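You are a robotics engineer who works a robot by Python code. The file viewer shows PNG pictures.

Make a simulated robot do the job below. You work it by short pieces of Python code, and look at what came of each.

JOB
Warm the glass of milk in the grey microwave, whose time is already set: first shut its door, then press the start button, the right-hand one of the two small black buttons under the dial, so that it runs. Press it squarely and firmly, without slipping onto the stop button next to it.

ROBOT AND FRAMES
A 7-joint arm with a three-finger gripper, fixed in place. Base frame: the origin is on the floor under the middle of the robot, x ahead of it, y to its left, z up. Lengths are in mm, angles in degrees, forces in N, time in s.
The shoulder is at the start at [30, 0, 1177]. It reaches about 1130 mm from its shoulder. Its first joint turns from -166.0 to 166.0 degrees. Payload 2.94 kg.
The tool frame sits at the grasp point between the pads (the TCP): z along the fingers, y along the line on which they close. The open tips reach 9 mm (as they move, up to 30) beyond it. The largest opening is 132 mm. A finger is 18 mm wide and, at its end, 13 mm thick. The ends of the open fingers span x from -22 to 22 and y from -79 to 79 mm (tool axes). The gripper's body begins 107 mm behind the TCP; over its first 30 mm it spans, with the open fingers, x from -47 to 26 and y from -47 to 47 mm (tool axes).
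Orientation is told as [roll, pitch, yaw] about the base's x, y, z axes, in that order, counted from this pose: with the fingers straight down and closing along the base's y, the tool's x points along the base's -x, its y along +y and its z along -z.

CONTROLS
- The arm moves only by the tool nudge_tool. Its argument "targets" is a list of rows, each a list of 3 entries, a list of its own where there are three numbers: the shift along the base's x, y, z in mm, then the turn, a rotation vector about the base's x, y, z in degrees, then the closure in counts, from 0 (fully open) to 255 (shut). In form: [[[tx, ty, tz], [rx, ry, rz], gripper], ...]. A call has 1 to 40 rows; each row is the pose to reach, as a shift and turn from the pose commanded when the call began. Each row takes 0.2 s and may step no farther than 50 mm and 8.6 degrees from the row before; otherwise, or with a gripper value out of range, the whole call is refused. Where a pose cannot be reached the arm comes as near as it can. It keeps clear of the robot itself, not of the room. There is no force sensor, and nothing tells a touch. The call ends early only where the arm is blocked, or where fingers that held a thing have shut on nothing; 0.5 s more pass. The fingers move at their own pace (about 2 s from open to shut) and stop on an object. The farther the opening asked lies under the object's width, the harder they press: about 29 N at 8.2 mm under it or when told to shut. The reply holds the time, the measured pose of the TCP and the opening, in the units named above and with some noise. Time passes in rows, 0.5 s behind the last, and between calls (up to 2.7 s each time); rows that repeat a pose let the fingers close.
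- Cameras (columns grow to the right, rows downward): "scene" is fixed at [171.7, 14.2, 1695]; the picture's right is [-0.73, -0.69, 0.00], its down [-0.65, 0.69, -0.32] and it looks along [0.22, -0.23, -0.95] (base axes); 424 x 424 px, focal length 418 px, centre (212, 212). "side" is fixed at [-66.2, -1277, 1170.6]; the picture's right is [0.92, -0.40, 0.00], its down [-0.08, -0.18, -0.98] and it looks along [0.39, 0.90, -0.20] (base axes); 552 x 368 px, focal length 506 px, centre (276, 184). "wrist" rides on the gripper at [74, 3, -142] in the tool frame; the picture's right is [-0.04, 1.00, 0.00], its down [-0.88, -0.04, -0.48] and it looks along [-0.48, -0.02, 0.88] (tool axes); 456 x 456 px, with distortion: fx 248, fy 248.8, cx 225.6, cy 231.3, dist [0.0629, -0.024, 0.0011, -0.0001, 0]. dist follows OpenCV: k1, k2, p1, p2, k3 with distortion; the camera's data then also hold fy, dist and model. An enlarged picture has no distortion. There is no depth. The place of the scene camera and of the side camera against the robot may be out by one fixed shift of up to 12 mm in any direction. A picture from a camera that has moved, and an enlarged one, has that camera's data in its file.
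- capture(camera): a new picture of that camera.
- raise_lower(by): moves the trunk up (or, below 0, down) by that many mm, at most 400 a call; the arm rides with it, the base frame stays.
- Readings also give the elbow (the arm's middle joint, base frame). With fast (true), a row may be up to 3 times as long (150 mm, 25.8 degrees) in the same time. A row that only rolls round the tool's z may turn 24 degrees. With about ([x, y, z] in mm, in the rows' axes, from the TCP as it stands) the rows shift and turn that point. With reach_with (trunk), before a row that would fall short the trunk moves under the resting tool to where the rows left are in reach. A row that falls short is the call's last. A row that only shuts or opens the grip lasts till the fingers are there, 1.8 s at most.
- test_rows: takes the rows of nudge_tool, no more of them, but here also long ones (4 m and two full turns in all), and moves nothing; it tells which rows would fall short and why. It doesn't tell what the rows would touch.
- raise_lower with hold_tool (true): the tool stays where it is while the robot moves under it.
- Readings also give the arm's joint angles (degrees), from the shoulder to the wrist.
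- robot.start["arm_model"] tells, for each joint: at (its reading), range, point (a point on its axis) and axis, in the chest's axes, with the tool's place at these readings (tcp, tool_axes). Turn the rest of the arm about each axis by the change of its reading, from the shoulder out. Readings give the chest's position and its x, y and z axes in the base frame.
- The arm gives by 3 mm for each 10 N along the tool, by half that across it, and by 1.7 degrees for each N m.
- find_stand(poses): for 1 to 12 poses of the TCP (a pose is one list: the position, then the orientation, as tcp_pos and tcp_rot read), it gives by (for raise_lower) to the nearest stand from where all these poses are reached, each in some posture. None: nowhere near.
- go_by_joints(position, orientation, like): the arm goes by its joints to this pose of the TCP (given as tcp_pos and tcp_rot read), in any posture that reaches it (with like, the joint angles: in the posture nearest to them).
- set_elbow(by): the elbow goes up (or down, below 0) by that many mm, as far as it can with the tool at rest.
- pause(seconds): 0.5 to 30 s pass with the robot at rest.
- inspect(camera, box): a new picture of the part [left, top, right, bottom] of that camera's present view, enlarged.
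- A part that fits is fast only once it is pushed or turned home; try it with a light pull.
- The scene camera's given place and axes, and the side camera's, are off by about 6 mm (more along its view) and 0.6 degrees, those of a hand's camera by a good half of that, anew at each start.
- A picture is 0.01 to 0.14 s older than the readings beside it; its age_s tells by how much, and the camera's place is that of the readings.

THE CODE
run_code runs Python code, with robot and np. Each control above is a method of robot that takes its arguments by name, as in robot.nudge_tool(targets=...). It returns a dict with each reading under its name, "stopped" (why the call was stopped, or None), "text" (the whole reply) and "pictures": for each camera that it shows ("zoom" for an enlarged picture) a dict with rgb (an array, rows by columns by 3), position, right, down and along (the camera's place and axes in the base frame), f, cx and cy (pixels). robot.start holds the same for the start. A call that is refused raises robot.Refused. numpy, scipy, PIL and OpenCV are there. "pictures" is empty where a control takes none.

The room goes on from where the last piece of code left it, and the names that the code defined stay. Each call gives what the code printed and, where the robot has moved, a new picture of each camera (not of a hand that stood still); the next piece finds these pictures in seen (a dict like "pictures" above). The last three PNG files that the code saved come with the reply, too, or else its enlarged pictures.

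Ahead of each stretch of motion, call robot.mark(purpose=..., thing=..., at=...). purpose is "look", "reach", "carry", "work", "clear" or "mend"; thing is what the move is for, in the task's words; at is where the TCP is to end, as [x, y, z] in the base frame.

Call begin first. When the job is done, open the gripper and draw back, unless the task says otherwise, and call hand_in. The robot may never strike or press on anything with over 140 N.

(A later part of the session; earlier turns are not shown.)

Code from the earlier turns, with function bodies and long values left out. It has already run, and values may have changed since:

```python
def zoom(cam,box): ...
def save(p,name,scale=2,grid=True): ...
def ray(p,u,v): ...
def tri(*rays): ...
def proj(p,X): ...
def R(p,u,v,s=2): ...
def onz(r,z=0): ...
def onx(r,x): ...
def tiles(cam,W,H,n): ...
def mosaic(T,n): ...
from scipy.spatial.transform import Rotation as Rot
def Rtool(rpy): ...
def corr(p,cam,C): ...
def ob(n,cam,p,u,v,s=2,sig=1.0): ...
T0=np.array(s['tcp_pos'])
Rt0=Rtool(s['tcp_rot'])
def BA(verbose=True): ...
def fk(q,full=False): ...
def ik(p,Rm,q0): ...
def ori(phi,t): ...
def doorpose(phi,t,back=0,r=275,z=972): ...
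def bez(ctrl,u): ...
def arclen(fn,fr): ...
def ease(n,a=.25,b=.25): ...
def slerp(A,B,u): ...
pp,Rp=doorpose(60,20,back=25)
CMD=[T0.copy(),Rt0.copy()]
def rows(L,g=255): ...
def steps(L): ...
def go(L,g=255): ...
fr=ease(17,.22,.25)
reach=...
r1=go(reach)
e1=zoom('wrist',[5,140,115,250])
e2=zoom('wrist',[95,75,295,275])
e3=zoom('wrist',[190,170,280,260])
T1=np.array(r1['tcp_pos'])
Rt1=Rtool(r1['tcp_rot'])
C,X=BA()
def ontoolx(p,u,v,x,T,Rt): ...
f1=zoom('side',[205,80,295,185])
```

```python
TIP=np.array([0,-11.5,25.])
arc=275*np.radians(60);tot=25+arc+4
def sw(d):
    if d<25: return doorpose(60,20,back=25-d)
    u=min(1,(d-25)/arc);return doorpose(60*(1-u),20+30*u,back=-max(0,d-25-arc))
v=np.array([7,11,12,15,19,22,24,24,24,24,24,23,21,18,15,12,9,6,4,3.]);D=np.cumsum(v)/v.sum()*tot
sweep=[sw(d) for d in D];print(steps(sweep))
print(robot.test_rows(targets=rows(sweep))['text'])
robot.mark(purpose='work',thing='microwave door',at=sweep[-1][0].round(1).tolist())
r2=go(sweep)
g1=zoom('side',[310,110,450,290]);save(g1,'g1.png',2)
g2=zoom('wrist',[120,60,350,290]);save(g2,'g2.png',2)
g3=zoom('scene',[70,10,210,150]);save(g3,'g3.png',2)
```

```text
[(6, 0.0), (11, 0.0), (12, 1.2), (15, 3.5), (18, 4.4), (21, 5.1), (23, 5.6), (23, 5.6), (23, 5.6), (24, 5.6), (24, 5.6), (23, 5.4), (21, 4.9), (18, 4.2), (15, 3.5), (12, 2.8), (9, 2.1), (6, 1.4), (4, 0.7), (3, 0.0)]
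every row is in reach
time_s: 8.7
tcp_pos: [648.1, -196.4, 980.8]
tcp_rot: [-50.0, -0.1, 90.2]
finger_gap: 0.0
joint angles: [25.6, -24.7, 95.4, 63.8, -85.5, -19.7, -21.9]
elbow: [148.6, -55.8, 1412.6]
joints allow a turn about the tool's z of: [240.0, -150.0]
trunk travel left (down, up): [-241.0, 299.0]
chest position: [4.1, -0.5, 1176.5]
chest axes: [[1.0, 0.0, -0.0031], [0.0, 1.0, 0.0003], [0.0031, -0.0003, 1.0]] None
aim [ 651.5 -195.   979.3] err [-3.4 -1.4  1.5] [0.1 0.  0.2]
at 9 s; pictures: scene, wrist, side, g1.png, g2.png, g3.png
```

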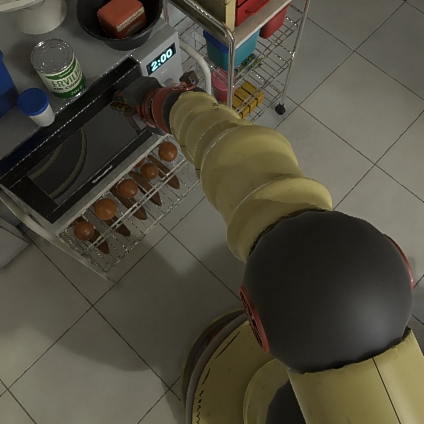

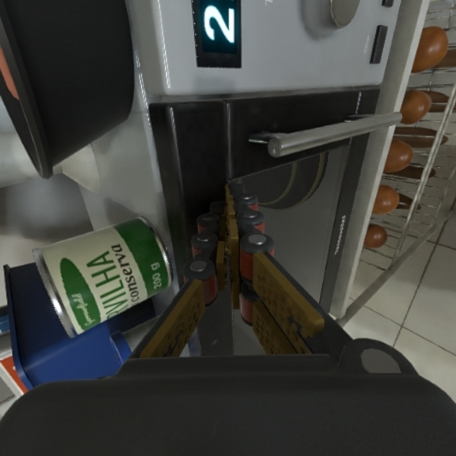

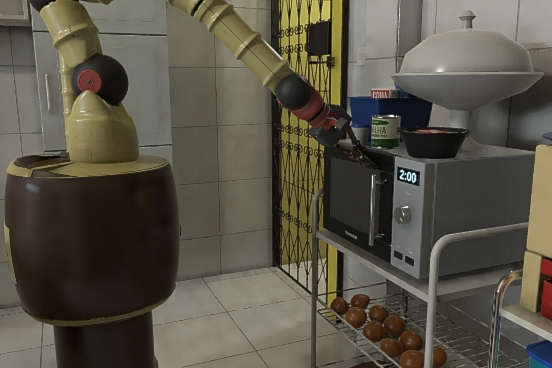

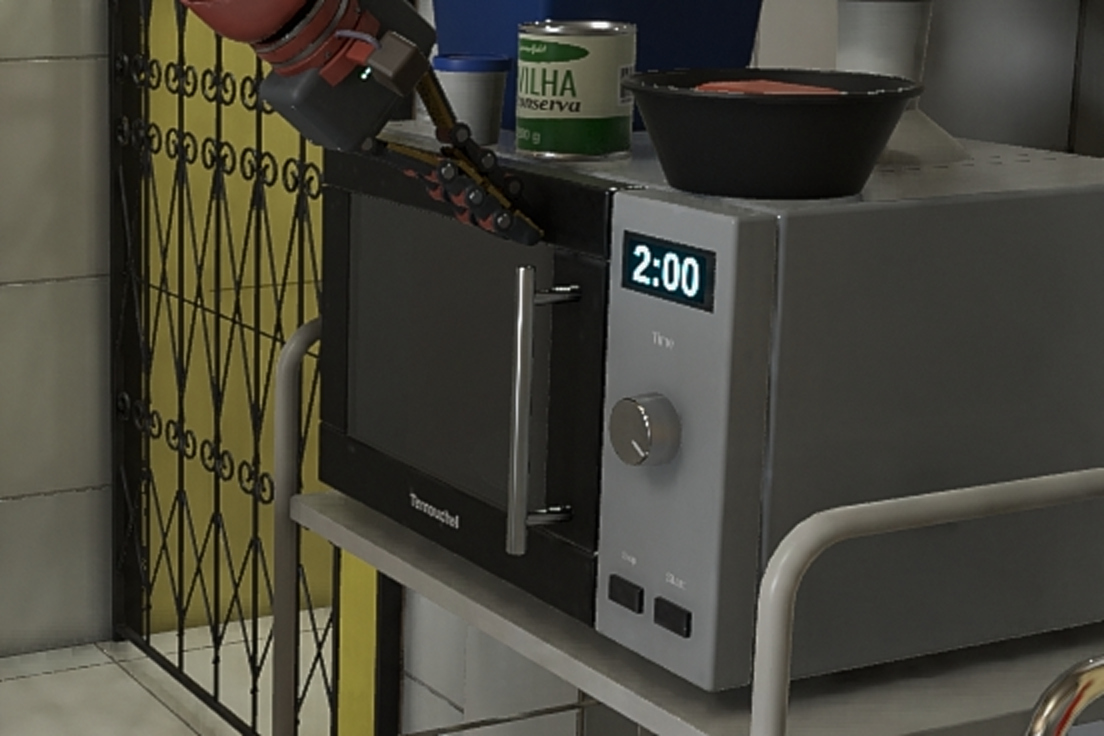

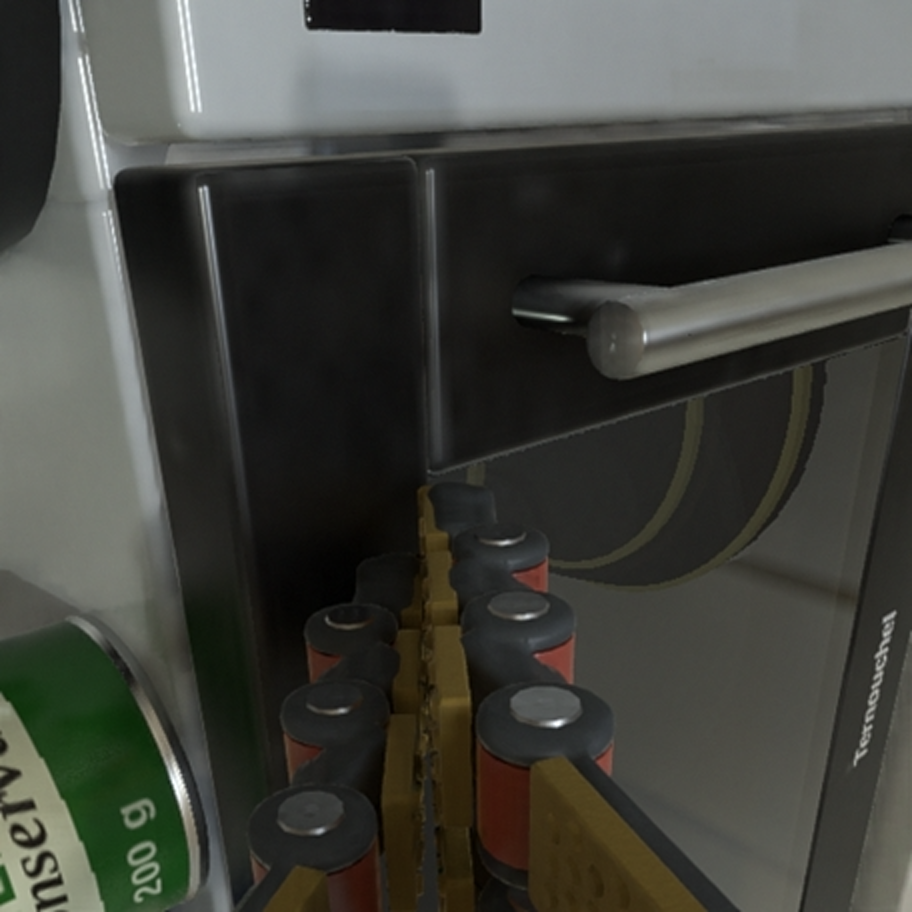

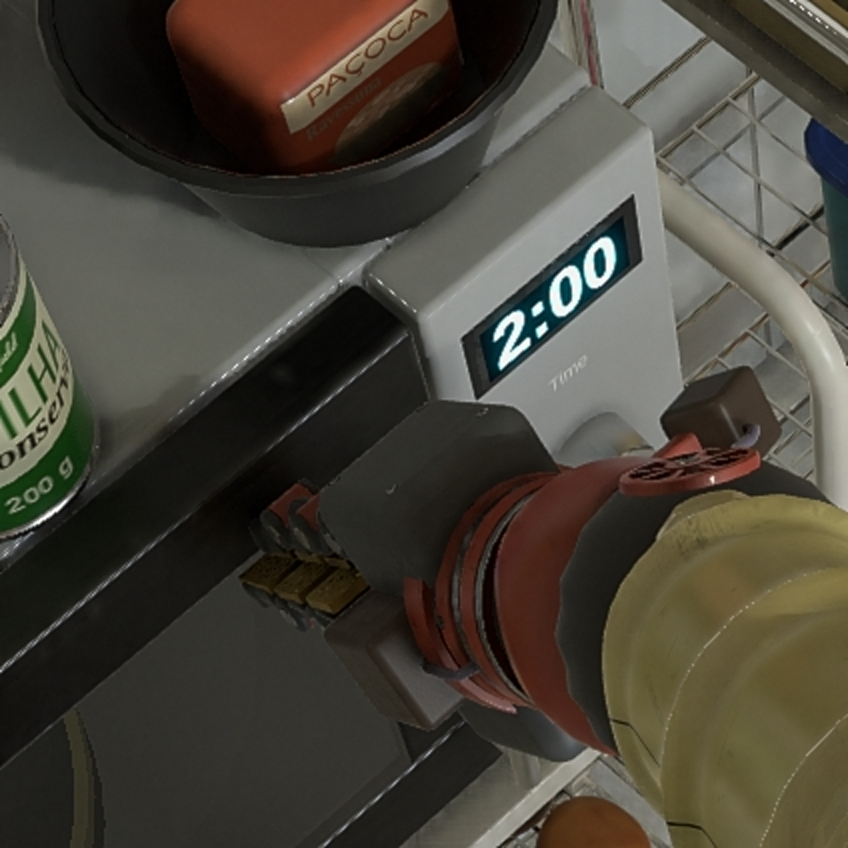

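```python
BT=X['start']+[0,-1,0];Rb=ori(0,80);TB=np.array([0,-7.5,26.5]);pb=BT-Rb@TB
pre=pb+[-28,0,0]
fr=ease(14,.22,.3)
p0=CMD[0].copy()
tob=[(p,slerp(CMD[1],Rb,u*1.04)) for p,u in zip(arclen(lambda u:bez([p0,p0+[-135,5,15],pb+[-115,-5,10],pre],u),fr),fr)]
FP=np.array([[x,y,z] for x in(-23,0,23) for y in(-22,0,22) for z in(-80,-50,-25,0)]+[[x,y,27] for x in(-22,0,22) for y in(-13,0,13)])
for p,Rm in tob:
    W=p+FP@Rm.T
    dh=np.sqrt((W[:,0]-635)**2+(W[:,1]+247)**2+(W[:,2]-np.clip(W[:,2],769,949))**2).min()-6
    print(p.round(),'handle',round(dh),'dial',round(np.linalg.norm(W-X['dial'],axis=1).min()-21))
t=robot.test_rows(targets=rows(tob+[(pb+[10,0,0],Rb)]))['text'];print(t,steps(tob))
if 'every row is in reach' in t:
    robot.mark(purpose='reach',thing='start button',at=pre.round(1).tolist())
    r3=go(tob)
    h1=zoom('side',[360,225,440,285]);save(h1,'h1.png',2)
    h2=zoom('wrist',[160,130,290,260]);save(h2,'h2.png',2)
    h3=zoom('scene',[110,40,220,150]);save(h3,'h3.png',2)
    T3=np.array(r3['tcp_pos']);Rt3=Rtool(r3['tcp_rot'])
    for p,c in((h1,'side'),(h2,'wrist'),(h3,'scene')):
        print(c,[(n,(2*proj(corr(p,c,C),P)).round()) for n,P in (('start',X['start']),('stop',X['stop']),('tip',T3+Rt3@TB),('cap3',T3+Rt3@[23,12.5,-1.5]))])
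```

```text
[ 646. -195.  980.] handle 26 dial 121
[ 629. -196.  979.] handle 24 dial 120
[ 603. -202.  972.] handle 20 dial 115
[ 578. -217.  954.] handle 22 dial 103
[ 562. -235.  929.] handle 38 dial 88
[ 553. -254.  903.] handle 46 dial 72
[ 550. -274.  875.] handle 50 dial 58
[ 551. -294.  847.] handle 54 dial 53
[ 556. -313.  819.] handle 60 dial 58
[ 567. -331.  792.] handle 67 dial 66
[ 583. -344.  771.] handle 73 dial 75
[ 599. -350.  760.] handle 75 dial 76
[ 611. -351.  756.] handle 76 dial 74
[ 615. -351.  755.] handle 77 dial 73
every row is in reach [(6, 0.5), (17, 1.5), (28, 2.4), (34, 3.0), (34, 3.0), (34, 3.0), (34, 3.0), (34, 3.0), (34, 3.0), (34, 3.0), (29, 2.5), (20, 1.8), (12, 0.2), (4, 0.0)]
time_s: 12.6
tcp_pos: [613.2, -347.2, 756.6]
tcp_rot: [-80.0, -0.2, 90.3]
finger_gap: 0.0
joint angles: [47.8, 39.4, 87.3, 34.3, -52.3, -67.9, -74.7]
elbow: [230.0, -219.6, 1182.7]
joints allow a turn about the tool's z of: [260.0, -100.0]
trunk travel left (down, up): [-241.0, 299.0]
chest position: [4.1, -3.1, 1175.1]
chest axes: [[1.0, 0.0, -0.0038], [0.0, 1.0, 0.0021], [0.0038, -0.0021, 1.0]] None
aim [ 614.6 -351.   755.5] err [-1.4  3.8  1.1] [0.2 0.  0.3]
side [('start', array([662., 442.])), ('stop', array([523., 372.])), ('tip', array([526., 453.])), ('cap3', array([460., 592.]))]
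wrist [('start', array([376., 466.])), ('stop', array([397., 774.])), ('tip', array([402., 587.])), ('cap3', array([605., 473.]))]
scene [('start', array([526., 509.])), ('stop', array([433., 591.])), ('tip', array([581., 564.])), ('cap3', array([697., 600.]))]
at 13 s; pictures: scene, wrist, side, h1.png, h2.png, h3.png
```

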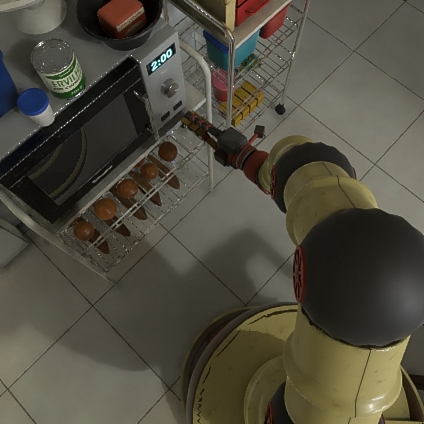

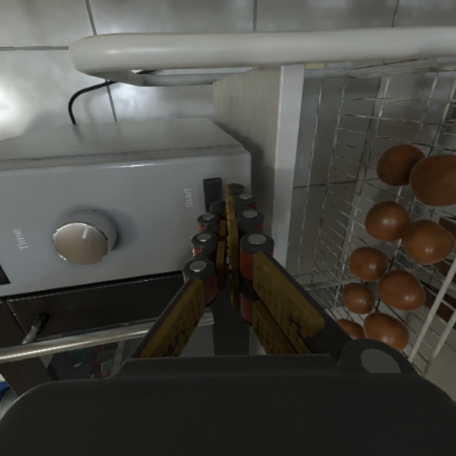

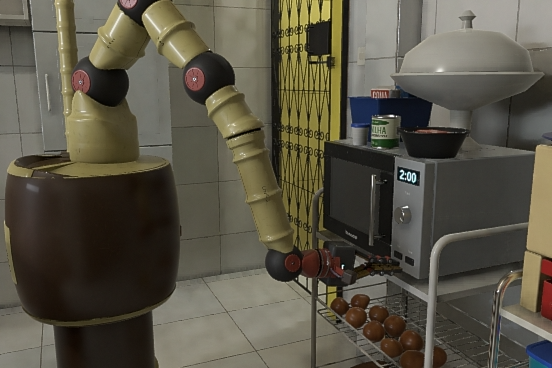

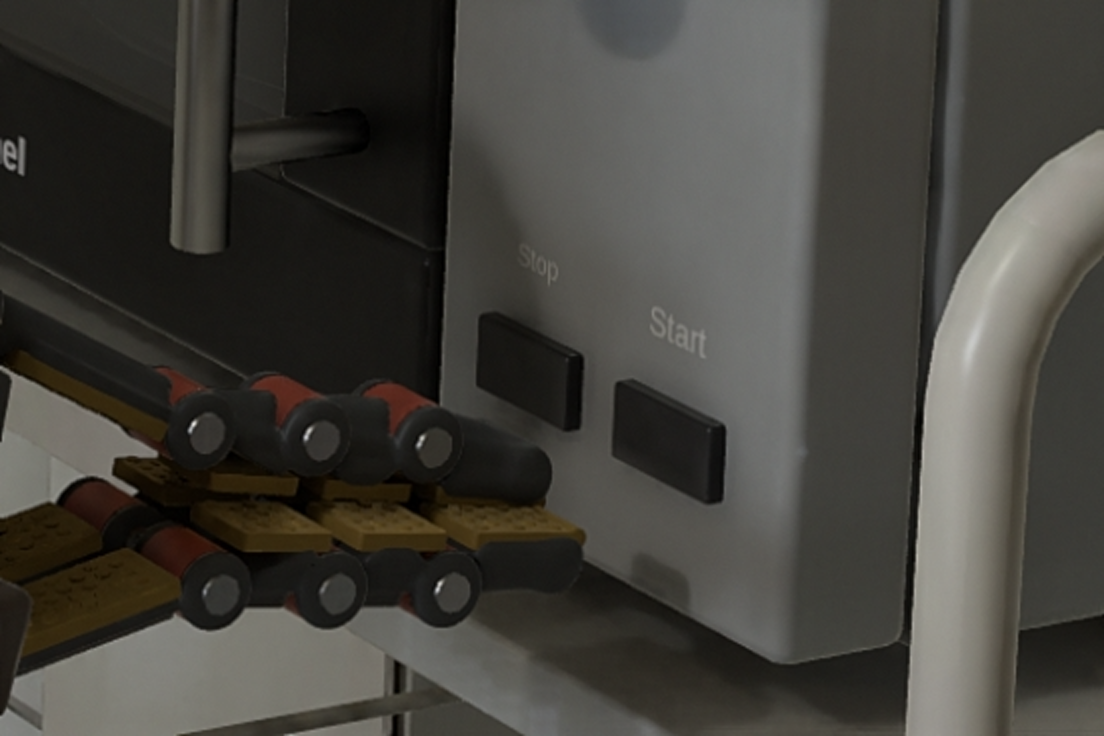

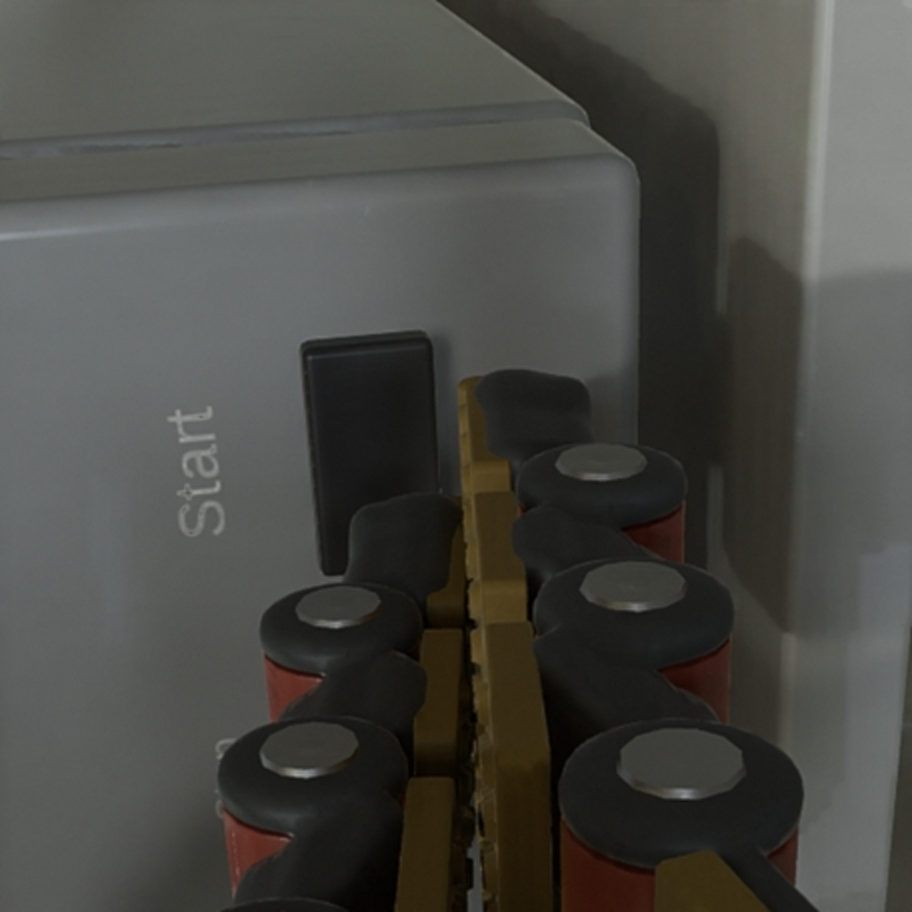

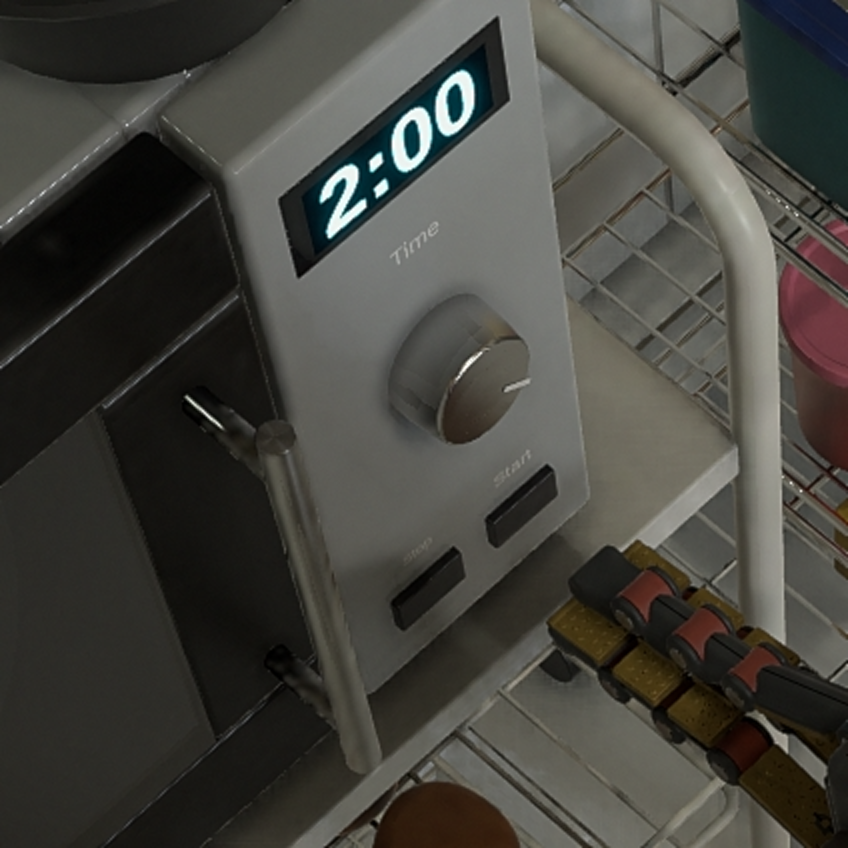

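```python
p0=CMD[0].copy()
press=[(p0+[dx,-3.6*k,-0.8*k],Rb) for dx,k in((6,.35),(15,.8),(23,1),(29,1),(33,1),(36,1),(38.5,1))]
robot.mark(purpose='work',thing='start button',at=(T3+[38.5,-3.6,-.8]).round(1).tolist())
r4=go(press)
i1=zoom('side',[360,225,440,285]);save(i1,'i1.png',2)
i2=zoom('wrist',[160,130,290,260]);save(i2,'i2.png',2)
i3=zoom('scene',[110,40,220,150]);save(i3,'i3.png',2)
```

```text
time_s: 14.3
tcp_pos: [646.5, -353.2, 753.7]
tcp_rot: [-80.0, -0.2, 90.4]
finger_gap: 0.0
joint angles: [45.2, 44.2, 80.3, 35.3, -50.1, -66.5, -74.3]
elbow: [253.8, -224.2, 1177.1]
joints allow a turn about the tool's z of: [250.0, -100.0]
trunk travel left (down, up): [-241.0, 299.0]
chest position: [2.1, -2.1, 1177.0]
chest axes: [[1.0, -0.0002, -0.002], [0.0002, 1.0, 0.0017], [0.002, -0.0017, 1.0]] None
aim [ 653.1 -354.6  754.7] err [-6.6  1.4 -1. ] [0.2 0.  0.4]
at 15 s; pictures: scene, wrist, side, i1.png, i2.png, i3.png
```

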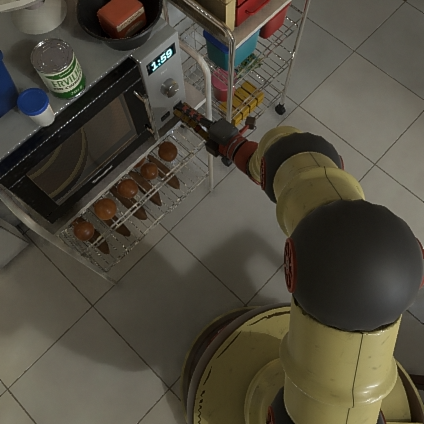

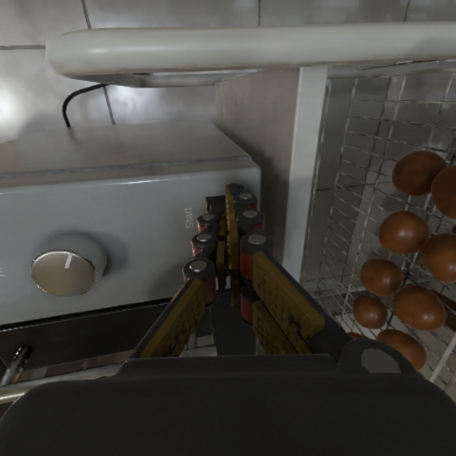

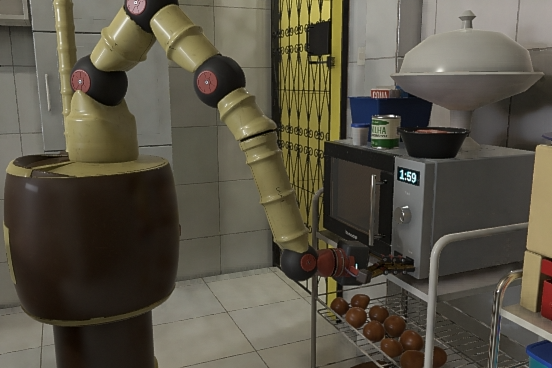

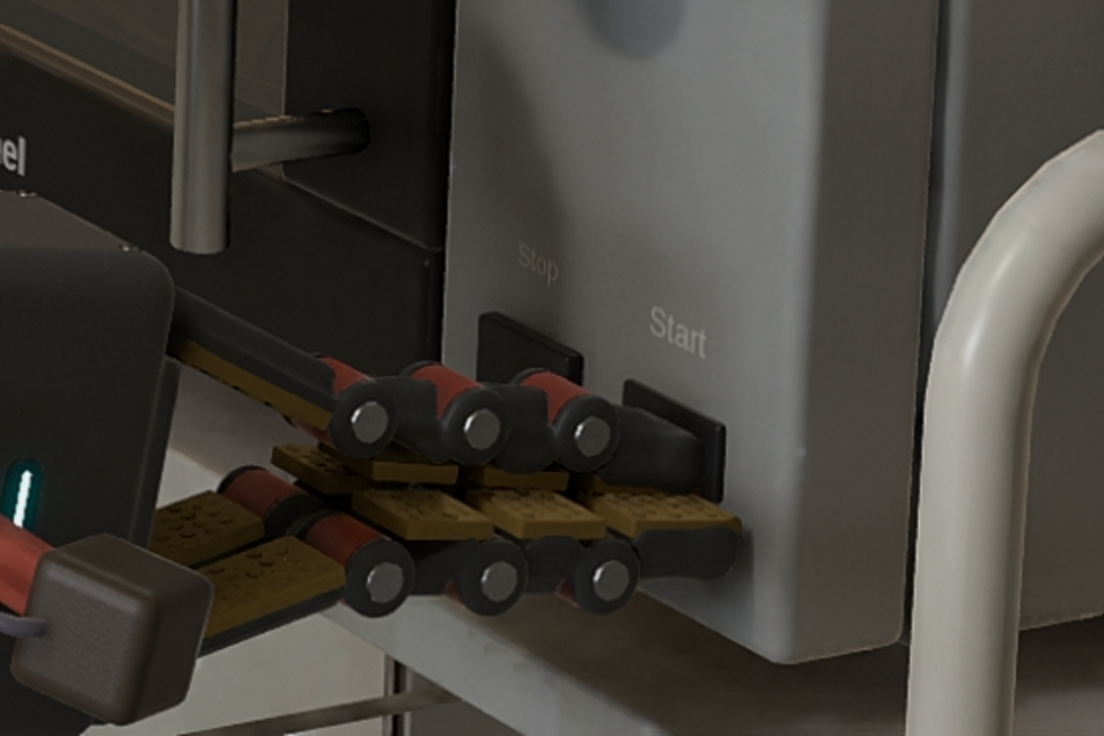

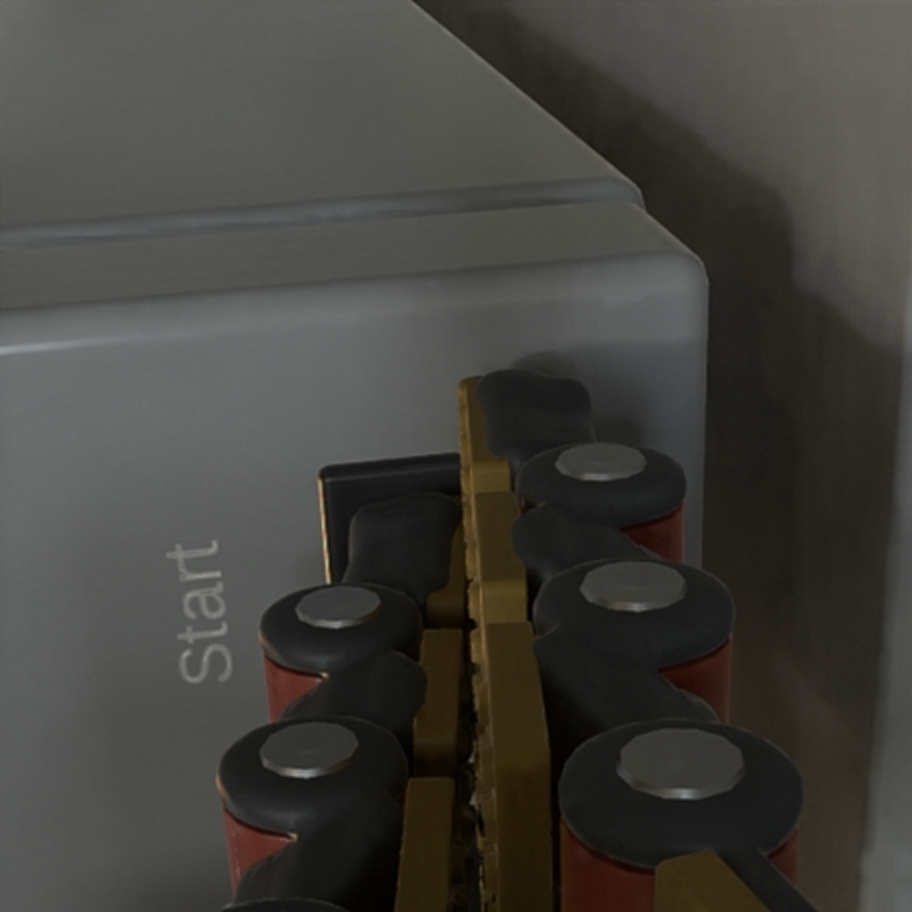

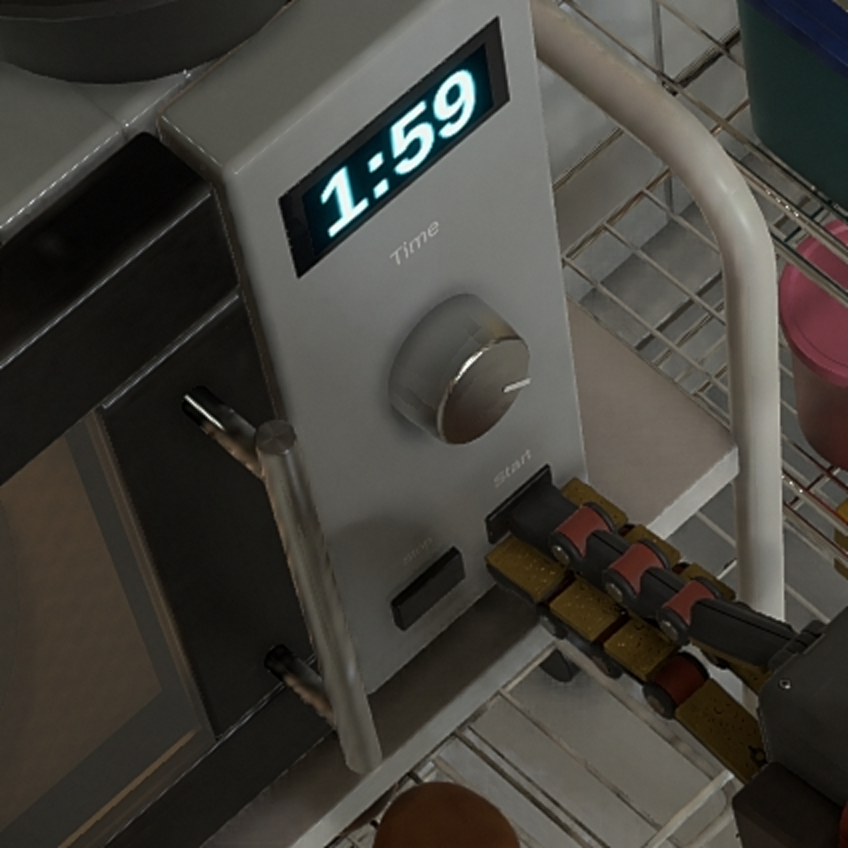

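```python
p0=CMD[0].copy()
off=[(-8,0,0),(-26,0,0),(-52,0,3),(-78,-2,11),(-100,-5,22),(-117,-8,33),(-129,-10,42),(-137,-11,48),(-140,-12,50)]
back=[(p0+o,Rb) for o in off];g=[255,255,255,0,0,0,0,0,0]
t=robot.test_rows(targets=rows(back,g))['text'];print(t)
if 'every row is in reach' in t:
    robot.mark(purpose='clear',thing='start button',at=back[-1][0].round(1).tolist())
    r5=go(back,g)
    j1=zoom('side',[300,90,480,300]);save(j1,'j1.png',2)
    j2=zoom('scene',[0,10,220,230]);save(j2,'j2.png',2)
```

```text
every row is in reach
time_s: 20.3
tcp_pos: [512.5, -365.0, 805.8]
tcp_rot: [-79.9, -0.2, 90.2]
finger_gap: 101.4
joint angles: [59.4, 26.1, 89.5, 50.2, -62.6, -73.2, -77.2]
elbow: [173.6, -246.0, 1241.9]
joints allow a turn about the tool's z of: [260.0, -90.0]
trunk travel left (down, up): [-241.0, 299.0]
chest position: [3.3, -2.5, 1176.9]
chest axes: [[1.0, 0.0, -0.0029], [0.0, 1.0, 0.0026], [0.0029, -0.0026, 1.0]] None
aim [ 513.1 -366.6  804.7] err [-0.6  1.6  1.1] [0.2 0.1 0.2]
at 21 s; pictures: scene, wrist, side, j1.png, j2.png
```

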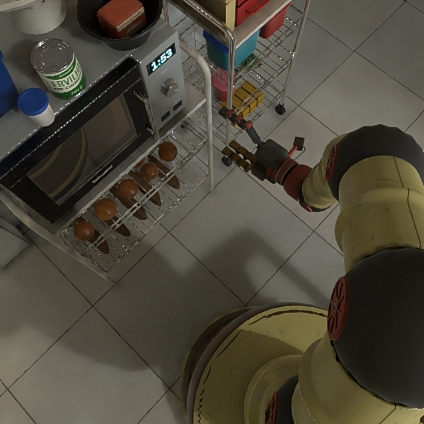

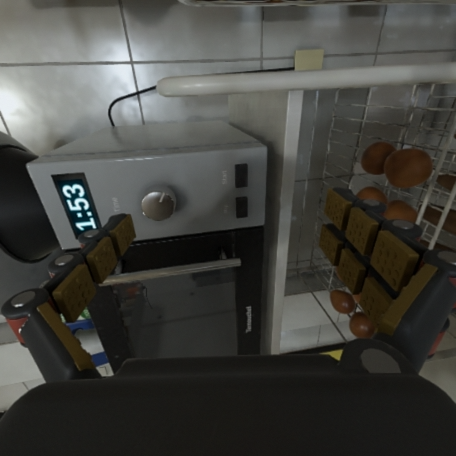

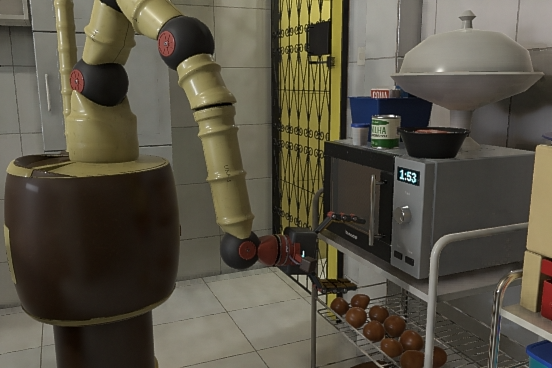

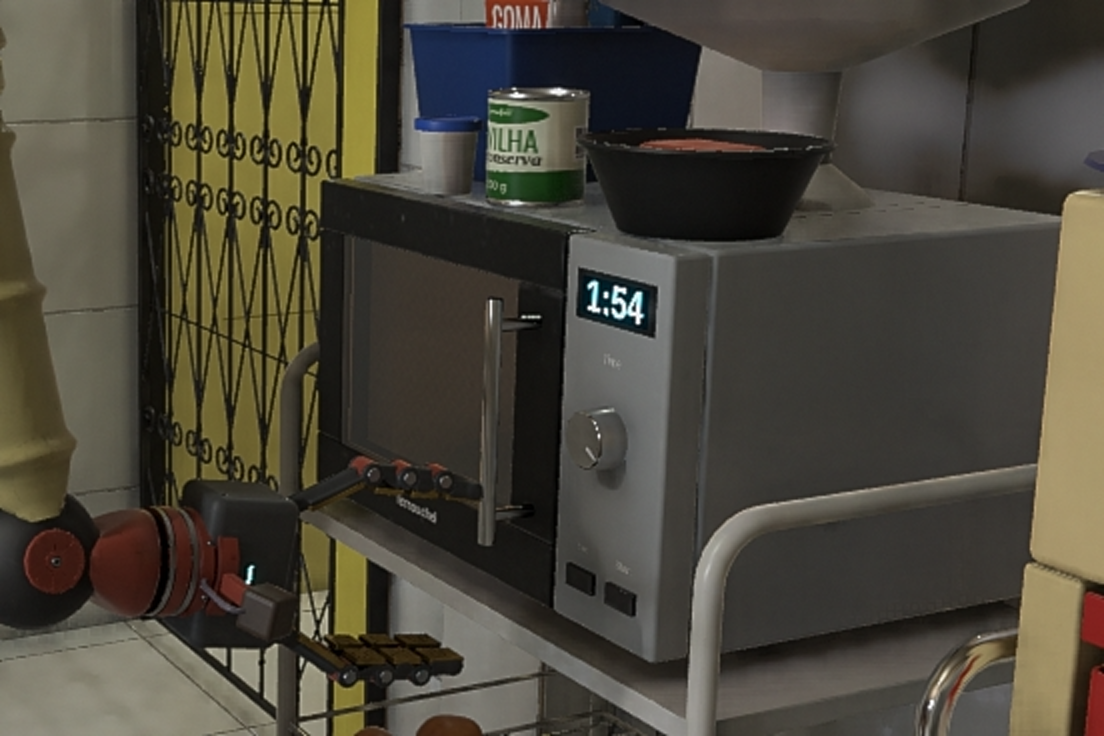

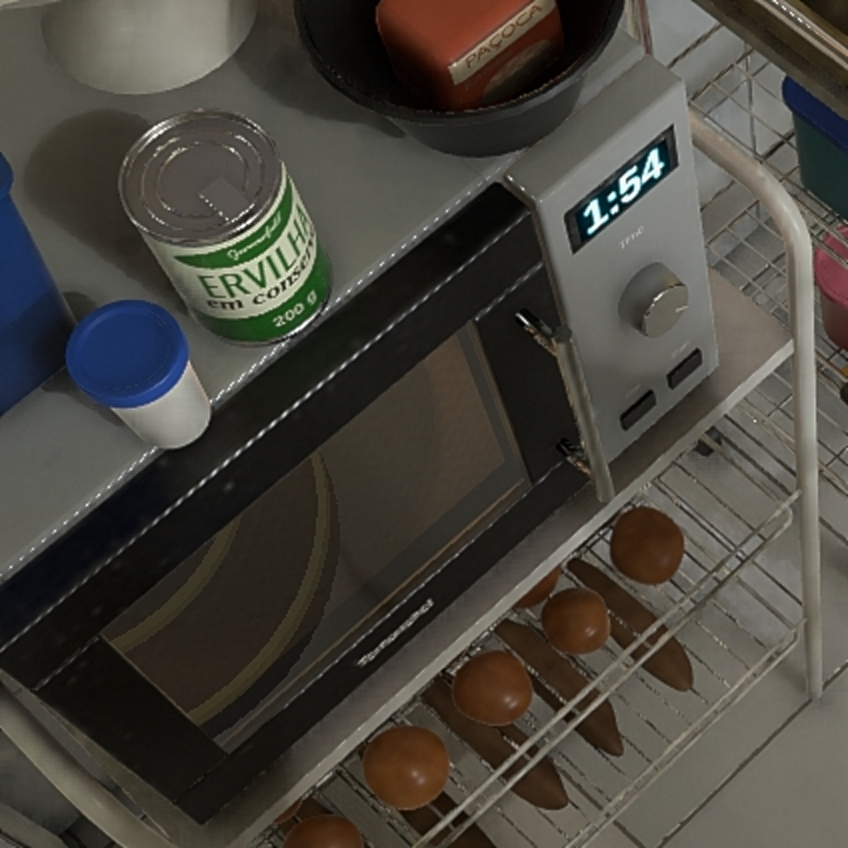

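Request:
hand_in()

```text
Handed in.
```

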